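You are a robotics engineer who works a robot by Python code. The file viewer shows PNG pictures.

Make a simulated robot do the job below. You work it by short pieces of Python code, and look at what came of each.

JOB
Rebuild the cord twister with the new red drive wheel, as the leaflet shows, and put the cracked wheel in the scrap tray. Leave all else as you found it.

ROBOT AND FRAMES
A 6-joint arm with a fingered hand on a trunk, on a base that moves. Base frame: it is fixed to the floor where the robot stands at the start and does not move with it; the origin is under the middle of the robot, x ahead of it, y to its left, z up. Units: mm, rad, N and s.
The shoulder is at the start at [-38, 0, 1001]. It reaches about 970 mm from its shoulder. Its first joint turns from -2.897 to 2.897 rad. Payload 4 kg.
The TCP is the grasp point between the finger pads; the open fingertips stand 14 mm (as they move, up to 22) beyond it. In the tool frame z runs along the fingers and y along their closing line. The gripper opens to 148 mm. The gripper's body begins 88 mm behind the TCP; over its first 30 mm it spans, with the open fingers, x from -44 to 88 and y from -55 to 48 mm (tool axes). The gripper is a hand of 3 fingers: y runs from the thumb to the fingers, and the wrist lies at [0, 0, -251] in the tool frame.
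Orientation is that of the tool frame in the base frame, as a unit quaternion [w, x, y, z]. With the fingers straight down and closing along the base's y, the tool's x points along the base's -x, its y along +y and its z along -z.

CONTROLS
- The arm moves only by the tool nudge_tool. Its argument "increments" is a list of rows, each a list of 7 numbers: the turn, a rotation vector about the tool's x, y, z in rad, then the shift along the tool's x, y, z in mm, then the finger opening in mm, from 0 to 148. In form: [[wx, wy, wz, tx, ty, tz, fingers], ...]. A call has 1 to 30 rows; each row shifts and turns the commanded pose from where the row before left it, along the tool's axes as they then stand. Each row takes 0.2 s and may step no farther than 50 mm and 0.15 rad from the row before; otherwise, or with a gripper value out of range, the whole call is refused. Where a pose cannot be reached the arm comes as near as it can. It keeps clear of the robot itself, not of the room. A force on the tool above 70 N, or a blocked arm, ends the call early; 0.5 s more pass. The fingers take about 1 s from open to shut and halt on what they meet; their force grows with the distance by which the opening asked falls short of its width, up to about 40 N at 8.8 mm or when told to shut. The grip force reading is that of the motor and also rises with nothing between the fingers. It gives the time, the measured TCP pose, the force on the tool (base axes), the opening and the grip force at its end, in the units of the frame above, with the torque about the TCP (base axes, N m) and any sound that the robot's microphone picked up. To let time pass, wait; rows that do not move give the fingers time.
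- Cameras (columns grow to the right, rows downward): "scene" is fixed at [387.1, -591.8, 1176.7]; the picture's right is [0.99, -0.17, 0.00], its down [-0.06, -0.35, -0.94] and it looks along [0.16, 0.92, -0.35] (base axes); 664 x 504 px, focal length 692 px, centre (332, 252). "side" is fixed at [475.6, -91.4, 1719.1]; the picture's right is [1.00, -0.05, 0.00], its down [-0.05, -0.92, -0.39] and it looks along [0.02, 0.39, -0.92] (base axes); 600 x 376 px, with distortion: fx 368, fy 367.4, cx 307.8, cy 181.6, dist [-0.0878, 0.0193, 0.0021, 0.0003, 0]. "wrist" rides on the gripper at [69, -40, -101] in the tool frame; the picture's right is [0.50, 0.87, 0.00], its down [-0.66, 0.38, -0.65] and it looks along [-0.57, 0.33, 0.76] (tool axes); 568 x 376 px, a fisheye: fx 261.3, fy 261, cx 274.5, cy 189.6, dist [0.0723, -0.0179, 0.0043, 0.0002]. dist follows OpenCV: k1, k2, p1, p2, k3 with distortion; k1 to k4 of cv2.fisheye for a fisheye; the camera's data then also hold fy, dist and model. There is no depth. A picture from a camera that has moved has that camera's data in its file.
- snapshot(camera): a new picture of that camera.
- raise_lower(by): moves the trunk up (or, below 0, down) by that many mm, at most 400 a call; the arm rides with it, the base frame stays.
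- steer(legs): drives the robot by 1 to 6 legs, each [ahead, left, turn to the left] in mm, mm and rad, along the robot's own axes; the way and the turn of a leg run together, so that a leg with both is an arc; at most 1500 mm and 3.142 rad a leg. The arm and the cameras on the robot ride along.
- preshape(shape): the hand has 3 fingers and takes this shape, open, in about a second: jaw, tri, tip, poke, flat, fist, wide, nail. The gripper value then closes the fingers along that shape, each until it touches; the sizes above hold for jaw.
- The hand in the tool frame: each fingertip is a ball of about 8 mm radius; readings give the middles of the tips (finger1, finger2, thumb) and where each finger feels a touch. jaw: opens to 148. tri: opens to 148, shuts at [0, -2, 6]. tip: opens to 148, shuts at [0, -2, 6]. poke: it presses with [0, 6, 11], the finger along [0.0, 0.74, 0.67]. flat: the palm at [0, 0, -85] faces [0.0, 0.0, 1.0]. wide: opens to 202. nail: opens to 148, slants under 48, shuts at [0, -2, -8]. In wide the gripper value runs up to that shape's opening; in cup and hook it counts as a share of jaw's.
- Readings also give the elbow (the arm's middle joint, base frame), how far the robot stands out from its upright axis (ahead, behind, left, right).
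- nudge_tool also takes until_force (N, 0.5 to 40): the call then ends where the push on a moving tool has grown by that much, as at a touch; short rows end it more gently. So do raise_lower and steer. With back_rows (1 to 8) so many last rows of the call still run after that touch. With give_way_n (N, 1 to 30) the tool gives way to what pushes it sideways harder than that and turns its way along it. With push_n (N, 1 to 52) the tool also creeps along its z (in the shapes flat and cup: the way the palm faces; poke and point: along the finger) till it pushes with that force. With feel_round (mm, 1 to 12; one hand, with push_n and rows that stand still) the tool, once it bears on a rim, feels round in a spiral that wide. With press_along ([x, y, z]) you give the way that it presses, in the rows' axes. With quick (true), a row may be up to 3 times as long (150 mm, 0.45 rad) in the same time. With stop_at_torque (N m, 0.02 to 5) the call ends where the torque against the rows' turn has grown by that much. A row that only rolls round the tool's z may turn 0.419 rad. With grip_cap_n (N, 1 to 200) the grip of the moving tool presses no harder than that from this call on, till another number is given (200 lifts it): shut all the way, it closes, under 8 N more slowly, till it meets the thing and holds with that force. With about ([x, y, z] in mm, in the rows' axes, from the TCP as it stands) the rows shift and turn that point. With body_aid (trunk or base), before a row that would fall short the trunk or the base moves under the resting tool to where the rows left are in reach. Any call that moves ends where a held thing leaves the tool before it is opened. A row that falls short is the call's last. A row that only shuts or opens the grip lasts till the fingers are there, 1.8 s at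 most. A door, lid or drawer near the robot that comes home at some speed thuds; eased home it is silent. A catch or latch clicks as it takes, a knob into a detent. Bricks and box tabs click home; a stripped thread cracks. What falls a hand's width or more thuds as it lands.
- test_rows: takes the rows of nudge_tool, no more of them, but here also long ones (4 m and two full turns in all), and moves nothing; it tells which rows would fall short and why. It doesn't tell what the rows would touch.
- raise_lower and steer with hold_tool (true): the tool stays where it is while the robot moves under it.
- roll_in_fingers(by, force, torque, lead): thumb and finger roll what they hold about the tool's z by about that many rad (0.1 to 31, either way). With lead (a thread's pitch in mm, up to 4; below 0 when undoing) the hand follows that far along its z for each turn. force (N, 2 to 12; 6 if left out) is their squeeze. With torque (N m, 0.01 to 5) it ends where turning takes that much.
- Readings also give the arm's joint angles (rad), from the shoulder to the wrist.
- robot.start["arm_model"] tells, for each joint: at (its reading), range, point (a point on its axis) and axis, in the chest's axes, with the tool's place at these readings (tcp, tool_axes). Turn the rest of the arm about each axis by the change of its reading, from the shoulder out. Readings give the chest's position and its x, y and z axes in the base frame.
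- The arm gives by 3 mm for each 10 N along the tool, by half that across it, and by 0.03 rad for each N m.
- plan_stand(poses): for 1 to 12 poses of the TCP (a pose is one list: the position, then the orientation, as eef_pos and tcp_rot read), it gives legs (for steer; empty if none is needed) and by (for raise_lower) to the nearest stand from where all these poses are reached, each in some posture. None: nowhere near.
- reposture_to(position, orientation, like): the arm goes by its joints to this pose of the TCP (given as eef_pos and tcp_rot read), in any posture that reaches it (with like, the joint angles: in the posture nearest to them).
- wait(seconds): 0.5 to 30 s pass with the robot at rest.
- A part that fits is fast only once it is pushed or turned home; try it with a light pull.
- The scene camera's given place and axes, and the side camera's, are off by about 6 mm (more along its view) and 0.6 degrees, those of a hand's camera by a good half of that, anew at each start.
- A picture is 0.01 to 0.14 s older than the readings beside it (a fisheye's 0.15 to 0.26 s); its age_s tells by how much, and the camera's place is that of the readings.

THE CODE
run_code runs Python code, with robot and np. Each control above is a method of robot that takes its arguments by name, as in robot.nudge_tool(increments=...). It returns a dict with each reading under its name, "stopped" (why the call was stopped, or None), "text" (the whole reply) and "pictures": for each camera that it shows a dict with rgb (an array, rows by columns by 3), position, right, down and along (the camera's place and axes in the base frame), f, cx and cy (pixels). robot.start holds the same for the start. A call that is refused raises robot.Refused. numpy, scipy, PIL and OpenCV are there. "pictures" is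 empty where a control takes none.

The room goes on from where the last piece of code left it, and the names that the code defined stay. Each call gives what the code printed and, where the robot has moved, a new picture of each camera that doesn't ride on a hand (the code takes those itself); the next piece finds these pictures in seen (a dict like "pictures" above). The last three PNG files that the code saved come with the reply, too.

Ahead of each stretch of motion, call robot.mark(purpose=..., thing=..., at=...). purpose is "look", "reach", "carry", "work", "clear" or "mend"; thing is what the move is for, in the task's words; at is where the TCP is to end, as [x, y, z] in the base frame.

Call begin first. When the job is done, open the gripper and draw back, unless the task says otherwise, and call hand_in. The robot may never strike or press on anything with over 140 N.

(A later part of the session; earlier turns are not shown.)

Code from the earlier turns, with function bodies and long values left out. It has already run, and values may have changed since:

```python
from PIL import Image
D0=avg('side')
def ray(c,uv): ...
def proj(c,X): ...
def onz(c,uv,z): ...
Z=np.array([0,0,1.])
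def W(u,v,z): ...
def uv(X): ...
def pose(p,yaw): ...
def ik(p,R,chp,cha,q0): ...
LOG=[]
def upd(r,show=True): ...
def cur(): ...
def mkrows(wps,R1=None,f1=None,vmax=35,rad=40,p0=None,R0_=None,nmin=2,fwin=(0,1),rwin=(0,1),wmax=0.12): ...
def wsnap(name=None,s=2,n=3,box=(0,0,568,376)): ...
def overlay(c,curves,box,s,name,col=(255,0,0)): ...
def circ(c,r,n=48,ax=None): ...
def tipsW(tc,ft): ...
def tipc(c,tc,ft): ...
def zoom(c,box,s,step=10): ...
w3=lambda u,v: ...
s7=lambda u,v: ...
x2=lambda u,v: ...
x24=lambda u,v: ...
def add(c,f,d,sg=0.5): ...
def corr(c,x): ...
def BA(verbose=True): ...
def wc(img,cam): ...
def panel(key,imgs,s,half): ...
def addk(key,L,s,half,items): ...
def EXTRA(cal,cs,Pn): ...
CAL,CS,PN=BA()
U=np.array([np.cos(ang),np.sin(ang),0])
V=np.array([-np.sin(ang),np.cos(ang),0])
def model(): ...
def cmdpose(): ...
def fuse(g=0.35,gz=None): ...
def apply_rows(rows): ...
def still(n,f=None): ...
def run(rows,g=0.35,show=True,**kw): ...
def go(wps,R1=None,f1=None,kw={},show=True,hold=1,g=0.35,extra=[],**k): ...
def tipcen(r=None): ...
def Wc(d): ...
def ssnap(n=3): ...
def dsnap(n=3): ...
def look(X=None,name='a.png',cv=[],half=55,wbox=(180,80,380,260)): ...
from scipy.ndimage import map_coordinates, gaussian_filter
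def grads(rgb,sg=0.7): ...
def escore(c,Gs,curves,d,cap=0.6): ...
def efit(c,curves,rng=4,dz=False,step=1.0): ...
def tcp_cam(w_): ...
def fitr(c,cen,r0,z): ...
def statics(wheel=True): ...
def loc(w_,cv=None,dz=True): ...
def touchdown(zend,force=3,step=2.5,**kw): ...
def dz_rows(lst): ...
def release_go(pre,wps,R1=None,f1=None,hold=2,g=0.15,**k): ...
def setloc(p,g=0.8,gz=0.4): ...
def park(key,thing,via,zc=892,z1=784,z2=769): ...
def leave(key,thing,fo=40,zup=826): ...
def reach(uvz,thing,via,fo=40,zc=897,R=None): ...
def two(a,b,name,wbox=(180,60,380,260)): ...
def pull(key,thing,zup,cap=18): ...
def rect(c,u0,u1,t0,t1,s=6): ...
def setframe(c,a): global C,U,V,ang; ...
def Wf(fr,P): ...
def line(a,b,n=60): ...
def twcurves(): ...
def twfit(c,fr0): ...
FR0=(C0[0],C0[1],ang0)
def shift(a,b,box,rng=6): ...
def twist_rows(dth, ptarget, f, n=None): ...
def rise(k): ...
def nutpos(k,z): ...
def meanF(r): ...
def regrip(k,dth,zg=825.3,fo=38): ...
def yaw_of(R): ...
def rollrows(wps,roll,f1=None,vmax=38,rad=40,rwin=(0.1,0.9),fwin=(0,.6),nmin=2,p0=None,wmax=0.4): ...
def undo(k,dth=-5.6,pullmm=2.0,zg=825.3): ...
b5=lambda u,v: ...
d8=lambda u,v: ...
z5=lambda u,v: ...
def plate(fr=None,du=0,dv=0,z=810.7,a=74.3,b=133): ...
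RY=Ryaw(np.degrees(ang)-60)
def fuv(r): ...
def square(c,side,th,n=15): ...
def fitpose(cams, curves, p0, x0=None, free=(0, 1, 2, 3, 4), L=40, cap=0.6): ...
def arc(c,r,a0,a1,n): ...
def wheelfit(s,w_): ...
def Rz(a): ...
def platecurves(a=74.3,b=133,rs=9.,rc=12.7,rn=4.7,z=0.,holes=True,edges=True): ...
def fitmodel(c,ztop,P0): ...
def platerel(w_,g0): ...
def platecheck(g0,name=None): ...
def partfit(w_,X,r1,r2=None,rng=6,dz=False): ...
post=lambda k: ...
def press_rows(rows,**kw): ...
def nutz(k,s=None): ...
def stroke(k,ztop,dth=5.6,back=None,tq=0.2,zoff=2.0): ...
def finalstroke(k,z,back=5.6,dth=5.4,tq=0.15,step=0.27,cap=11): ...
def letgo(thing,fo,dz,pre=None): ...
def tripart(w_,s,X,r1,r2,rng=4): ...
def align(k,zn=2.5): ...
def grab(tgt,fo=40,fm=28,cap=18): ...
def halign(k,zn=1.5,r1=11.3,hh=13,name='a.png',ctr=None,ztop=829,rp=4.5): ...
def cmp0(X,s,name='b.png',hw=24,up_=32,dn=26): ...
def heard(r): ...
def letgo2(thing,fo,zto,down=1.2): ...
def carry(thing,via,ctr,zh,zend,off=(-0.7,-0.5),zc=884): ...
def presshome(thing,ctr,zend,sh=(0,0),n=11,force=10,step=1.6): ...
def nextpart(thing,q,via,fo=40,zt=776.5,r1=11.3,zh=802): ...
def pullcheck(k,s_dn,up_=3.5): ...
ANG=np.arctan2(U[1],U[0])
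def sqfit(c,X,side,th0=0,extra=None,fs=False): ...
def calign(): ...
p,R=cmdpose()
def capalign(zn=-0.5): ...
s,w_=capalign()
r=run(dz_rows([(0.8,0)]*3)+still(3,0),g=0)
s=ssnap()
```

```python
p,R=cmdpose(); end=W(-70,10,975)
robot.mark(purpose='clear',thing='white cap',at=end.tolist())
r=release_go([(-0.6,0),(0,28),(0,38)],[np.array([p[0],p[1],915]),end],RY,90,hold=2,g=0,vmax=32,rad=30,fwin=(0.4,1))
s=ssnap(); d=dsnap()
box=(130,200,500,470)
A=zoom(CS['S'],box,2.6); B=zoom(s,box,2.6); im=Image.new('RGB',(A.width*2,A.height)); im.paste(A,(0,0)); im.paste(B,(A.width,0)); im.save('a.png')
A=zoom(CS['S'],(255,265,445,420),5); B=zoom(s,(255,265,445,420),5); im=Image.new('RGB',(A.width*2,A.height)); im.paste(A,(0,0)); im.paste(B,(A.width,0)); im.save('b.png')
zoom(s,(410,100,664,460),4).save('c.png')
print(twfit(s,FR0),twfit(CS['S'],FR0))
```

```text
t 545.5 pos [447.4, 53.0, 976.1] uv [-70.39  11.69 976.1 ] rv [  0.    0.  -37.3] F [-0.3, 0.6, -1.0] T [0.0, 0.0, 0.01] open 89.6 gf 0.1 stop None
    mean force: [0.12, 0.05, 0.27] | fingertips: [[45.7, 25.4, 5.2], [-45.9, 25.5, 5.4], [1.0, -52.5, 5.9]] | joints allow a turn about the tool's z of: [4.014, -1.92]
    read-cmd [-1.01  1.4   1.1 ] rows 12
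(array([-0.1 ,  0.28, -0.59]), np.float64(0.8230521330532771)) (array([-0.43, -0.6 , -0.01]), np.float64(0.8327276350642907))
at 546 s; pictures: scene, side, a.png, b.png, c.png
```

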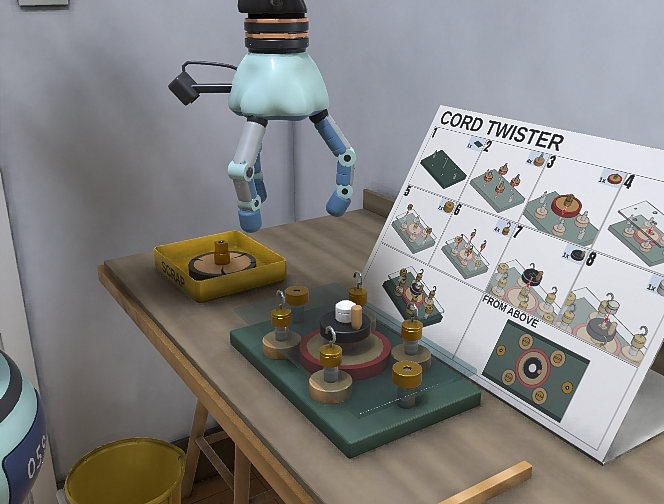

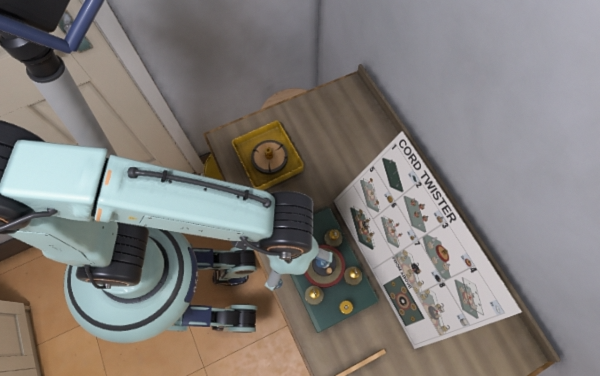

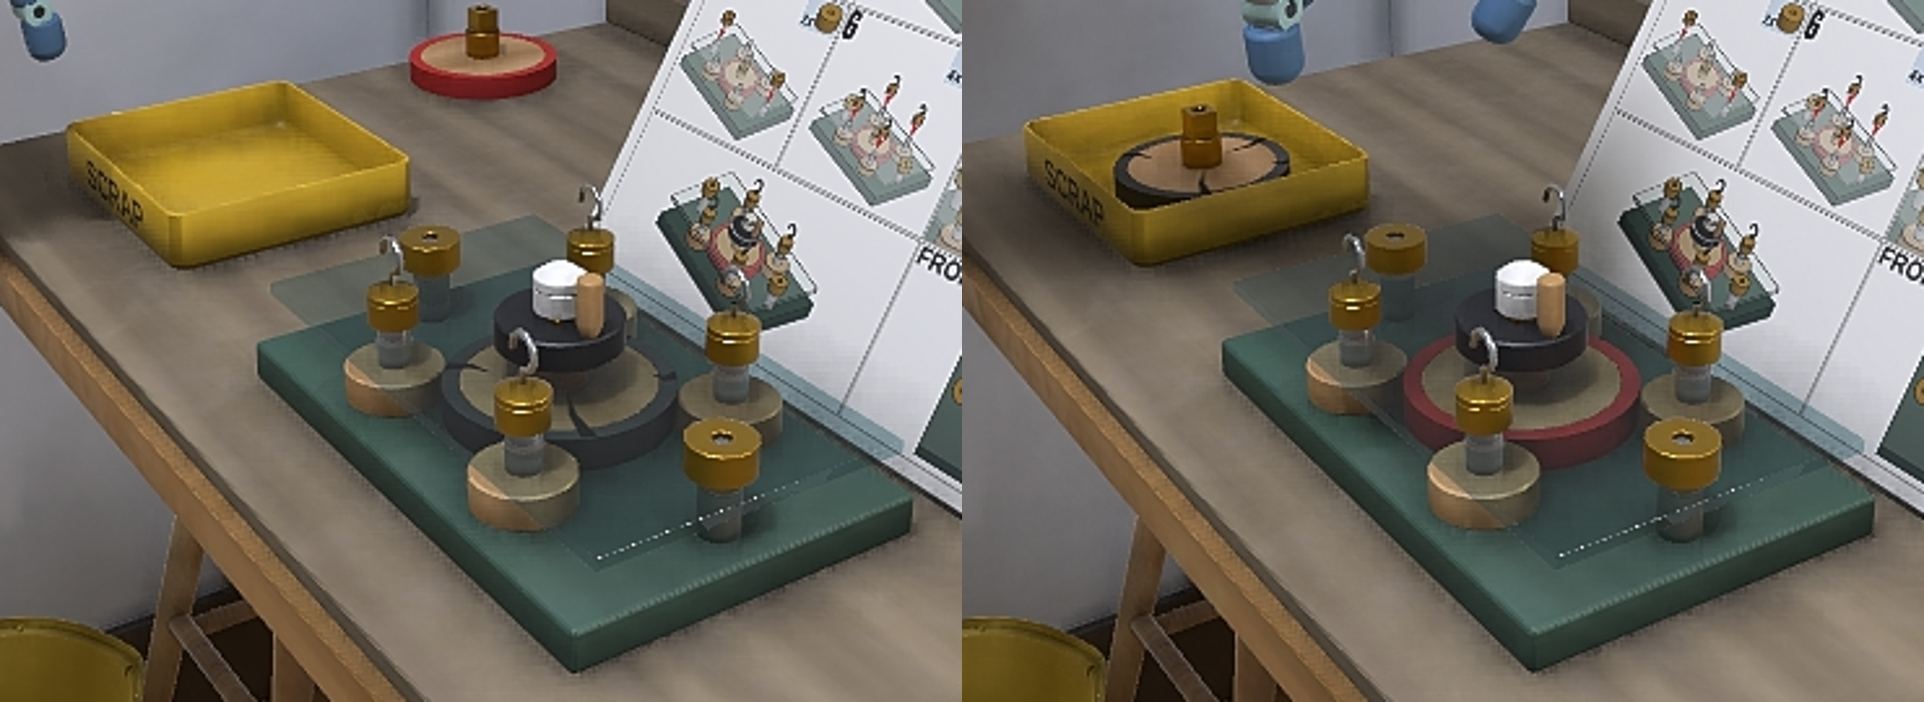

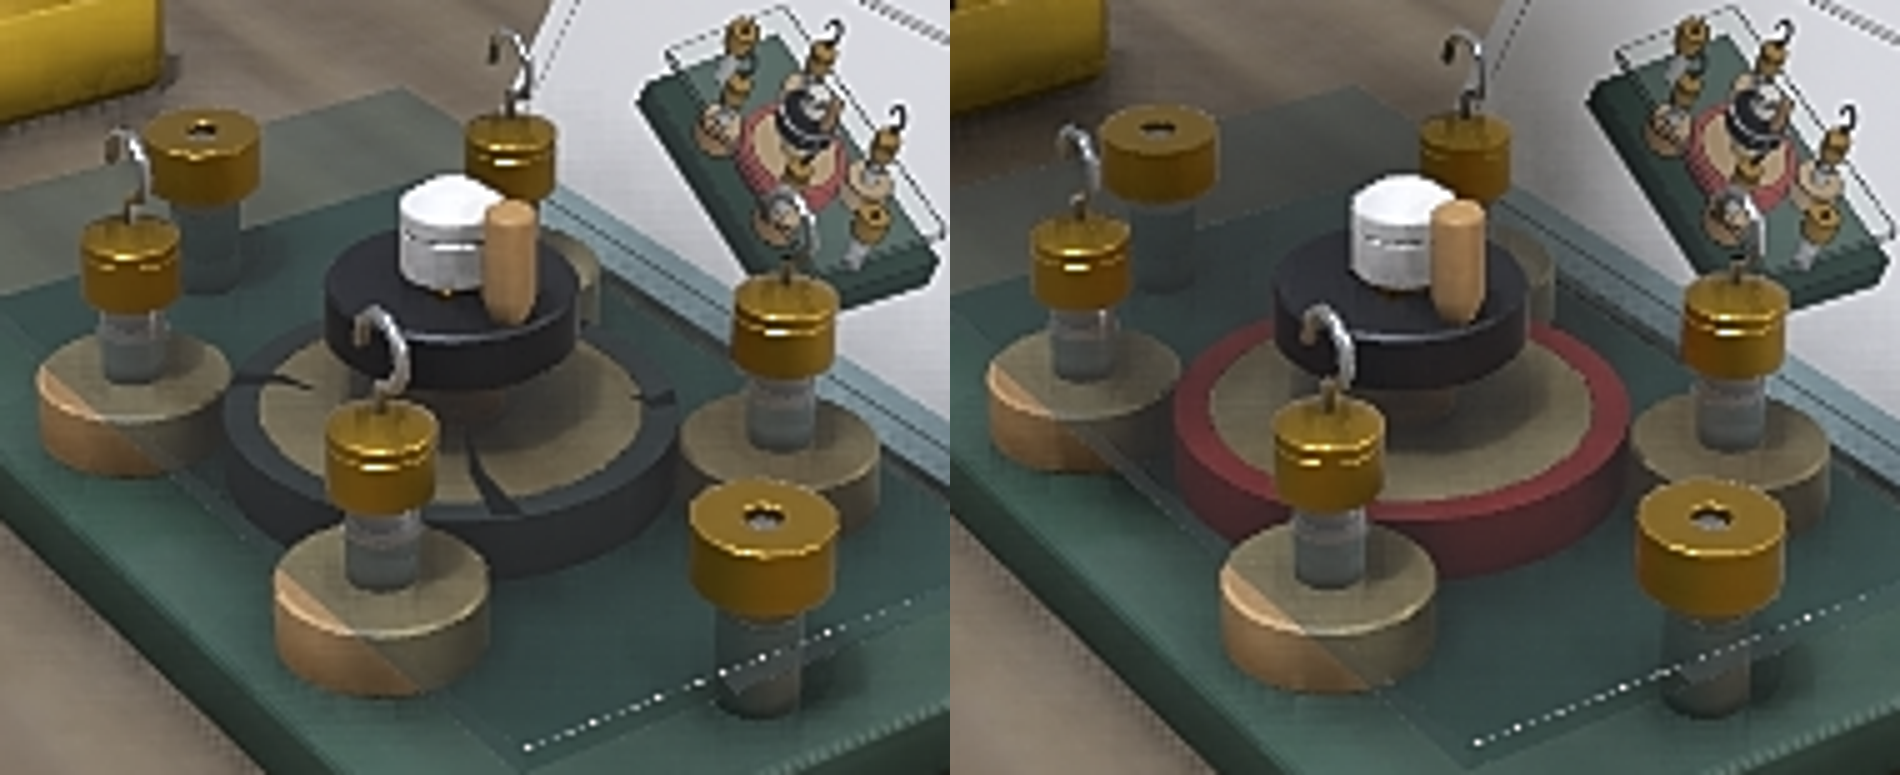

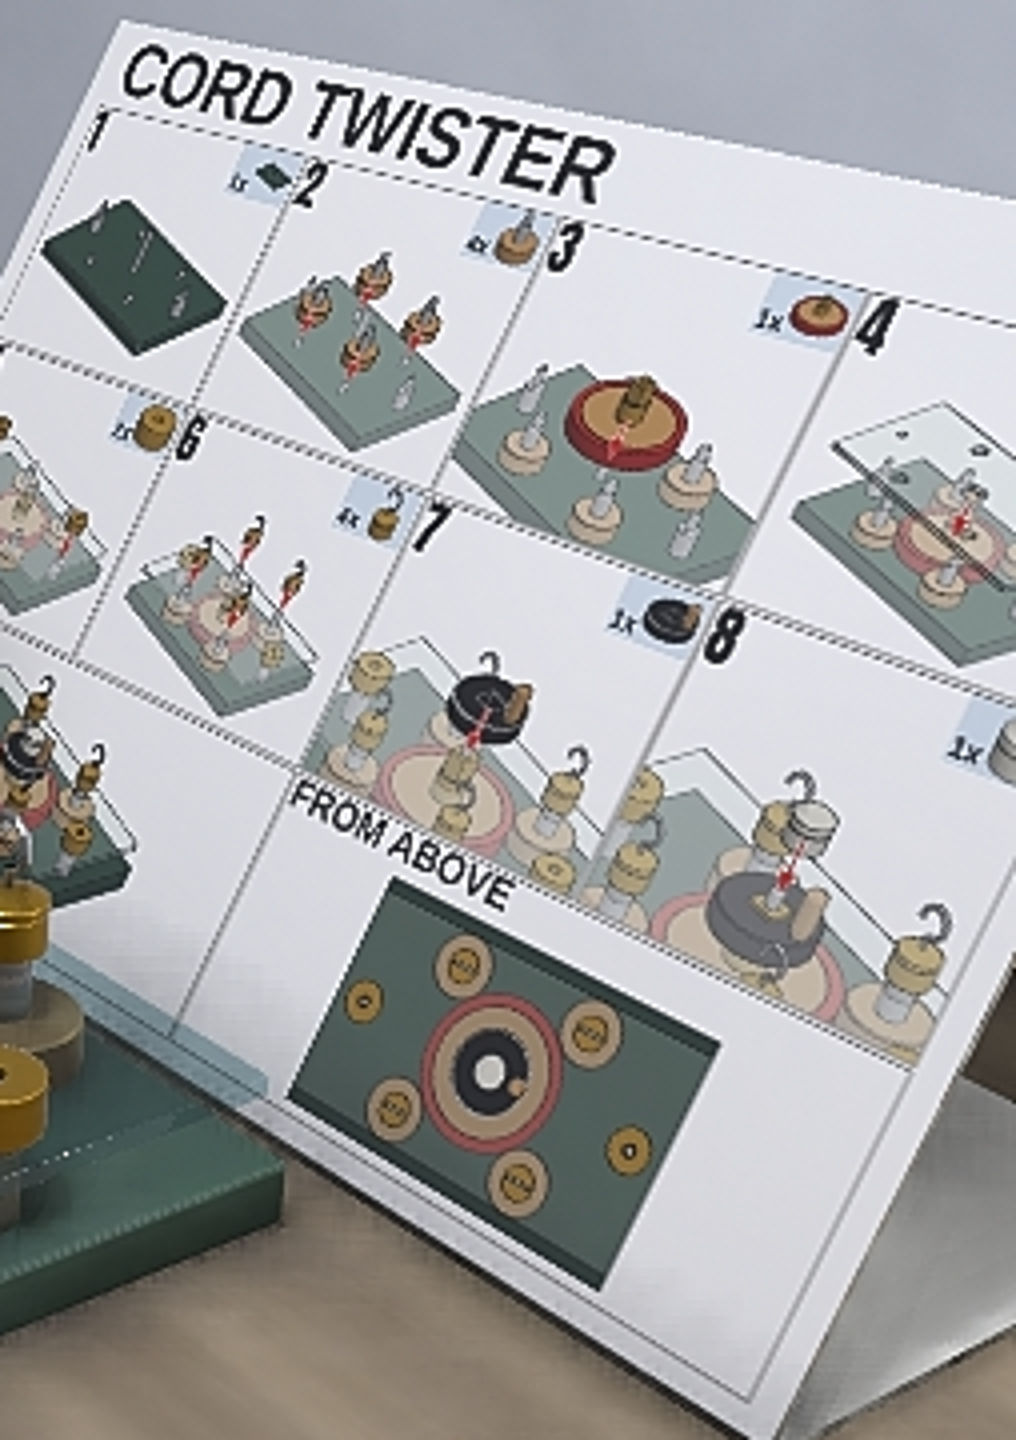

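```python
print(CS.keys())
S0=CS['S']
for nm,box,z in [('left corner',(150,243,168,268),785),('front corner',(190,280,212,304),780),('right corner',(275,256,292,282),785)]:
    A=S0['rgb'].astype(np.float32); B=s['rgb'].astype(np.float32); ys,xs=np.mgrid[box[1]:box[3],box[0]:box[2]]
    Ta=A[box[1]:box[3],box[0]:box[2]]
    def f(dd):
        T=np.stack([map_coordinates(B[...,k],[ys+dd[1],xs+dd[0]],order=1) for k in range(3)],-1); x=T-T.mean((0,1)); y=Ta-Ta.mean((0,1)); return -(x*y).sum()/np.sqrt((x*x).sum()*(y*y).sum())
    b=min((f((x,y)),x,y) for x in np.arange(-5,5.1,.25) for y in np.arange(-4,4.1,.25))
    c=np.array([(box[0]+box[2])/2,(box[1]+box[3])/2]); dX=onz(s,c+b[1:],z)-onz(s,c,z); print(nm,b,'mm uv',dX@U,dX@V)
D0=robot.start['pictures']['side']
A=zoom(D0,(215,105,325,205),7); B=zoom(d,(215,105,325,205),7); im=Image.new('RGB',(A.width*2,A.height)); im.paste(A,(0,0)); im.paste(B,(A.width,0)); im.save('a.png')
A=zoom(D0,(0,0,600,376),1.5); B=zoom(d,(0,0,600,376),1.5); im=Image.new('RGB',(A.width*2,A.height)); im.paste(A,(0,0)); im.paste(B,(A.width,0)); im.save('b.png')
print(max(np.linalg.norm(l['wrist_force']) for l in LOG),[(l['t'],x) for l in LOG for x in l['text'].split('\n') if 'heard' in x])
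```

```text
dict_keys(['S', 'D', 'W0', 'W1', 'W2', 'W3'])
Traceback (most recent call last):
  File "code137", line 10, in <module>
    c=np.array([(box[0]+box[2])/2,(box[1]+box[3])/2]); dX=onz(s,c+b[1:],z)-onz(s,c,z); print(nm,b,'mm uv',dX@U,dX@V)
                                                          ~~~^^^^^^^^^^^^^
  File "code3", line 39, in onz
    o,d=ray(c,uv); return o+d*(z-o[2])/d[2]
        ~~~^^^^^^
  File "code3", line 16, in ray
    n=cv2.undistortPoints(p,Kof(c),np.array(c.get('dist',np.zeros(5)),float))[0,0]
      ^^^^^^^^^^^^^^^^^^^
AttributeError: 'list' object has no attribute 'undistortPoints'
at 546 s; pictures: none, as the robot has not moved
```

```python
import cv2
for nm,box,z in [('left corner',(150,243,168,268),785),('front corner',(190,280,212,304),780),('right corner',(275,256,292,282),785)]:
    A=S0['rgb'].astype(np.float32); B=s['rgb'].astype(np.float32); ys,xs=np.mgrid[box[1]:box[3],box[0]:box[2]]
    Ta=A[box[1]:box[3],box[0]:box[2]]
    def f(dd):
        T=np.stack([map_coordinates(B[...,k],[ys+dd[1],xs+dd[0]],order=1) for k in range(3)],-1); x=T-T.mean((0,1)); y=Ta-Ta.mean((0,1)); return -(x*y).sum()/np.sqrt((x*x).sum()*(y*y).sum())
    b=min((f((x,y)),x,y) for x in np.arange(-5,5.1,.25) for y in np.arange(-4,4.1,.25))
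    c=np.array([(box[0]+box[2])/2,(box[1]+box[3])/2]); dX=onz(s,c+np.array(b[1:]),z)-onz(s,c,z); print(nm,np.round(b,2),'mm uv',round(dX@U,1),round(dX@V,1))
D0=robot.start['pictures']['side']
A=zoom(D0,(215,105,325,205),7); B=zoom(d,(215,105,325,205),7); im=Image.new('RGB',(A.width*2,A.height)); im.paste(A,(0,0)); im.paste(B,(A.width,0)); im.save('a.png')
A=zoom(D0,(0,0,600,376),1.5); B=zoom(d,(0,0,600,376),1.5); im=Image.new('RGB',(A.width*2,A.height)); im.paste(A,(0,0)); im.paste(B,(A.width,0)); im.save('b.png')
print(max(np.linalg.norm(l['wrist_force']) for l in LOG),[(l['t'],x) for l in LOG for x in l['text'].split('\n') if 'heard' in x])
```

```text
left corner [-0.77 -1.25 -0.25] mm uv -1.3 2.1
front corner [-0.9   0.5  -0.25] mm uv 0.9 0.4
right corner [-0.9  -1.25 -1.5 ] mm uv 1.2 6.2
7.866384175718854 [(10.1, 'heard: pop'), (40.8, 'heard: pop'), (54.3, 'heard: pop'), (67.8, 'heard: pop'), (81.5, 'heard: pop'), (453.1, 'heard: snap'), (472.0, 'heard: snap'), (488.7, 'heard: snap'), (508.0, 'heard: snap'), (541.4, 'heard: snap')]
at 546 s; pictures: a.png, b.png
```

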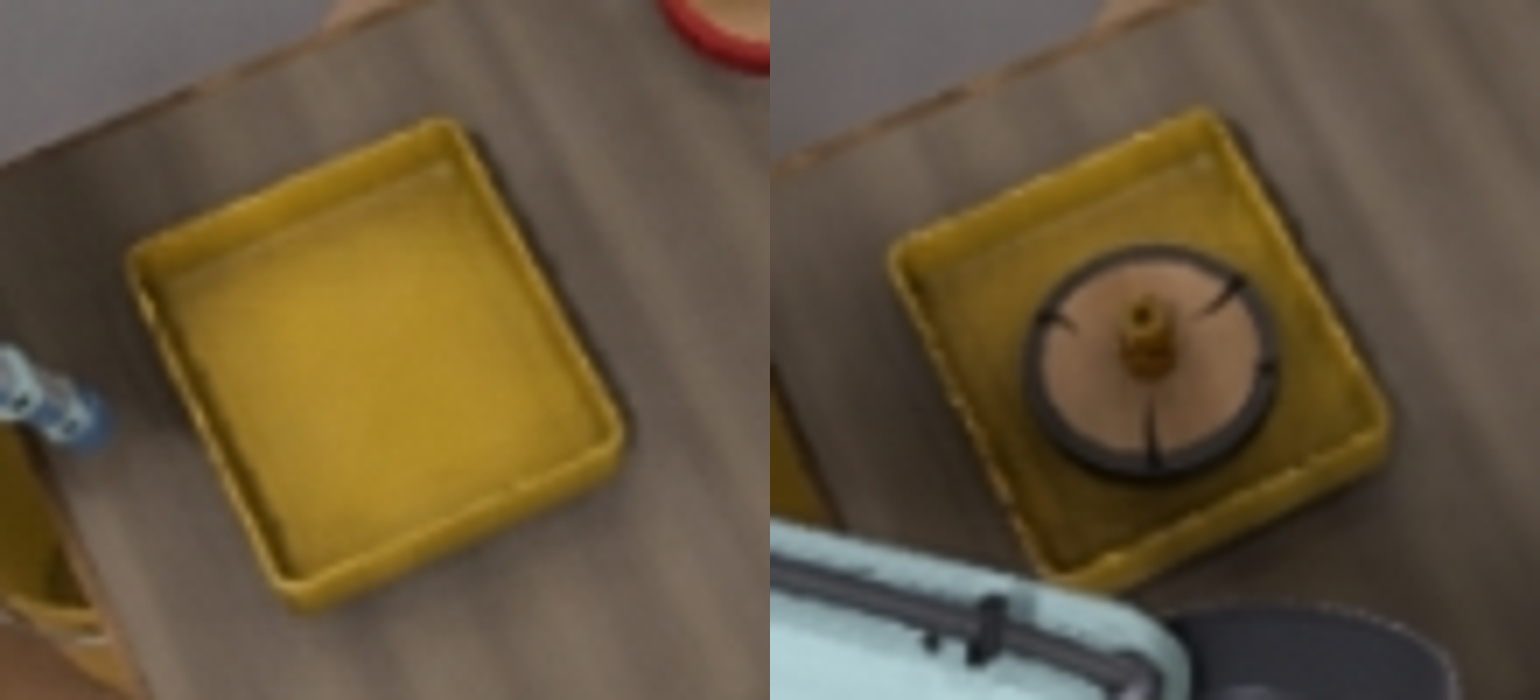

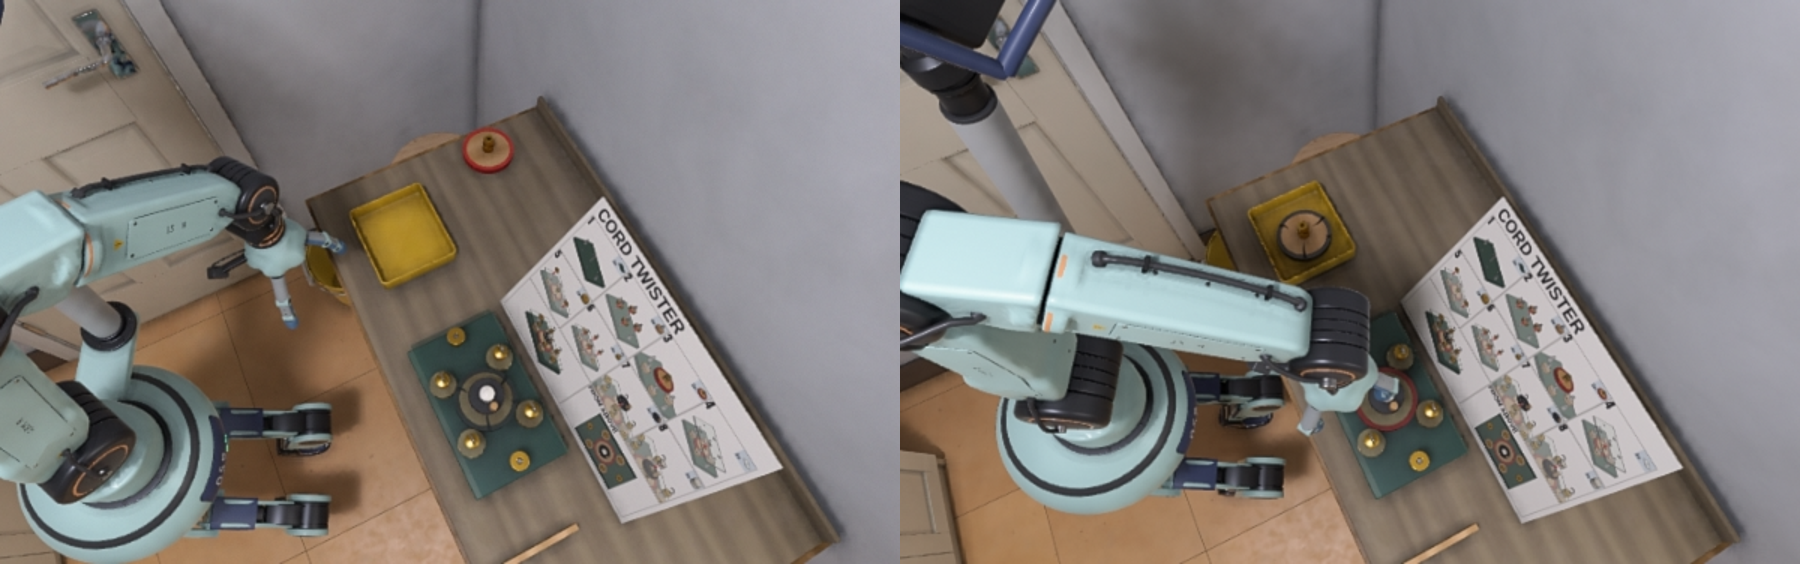

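Request:
hand_in()

```text
Handed in.
```

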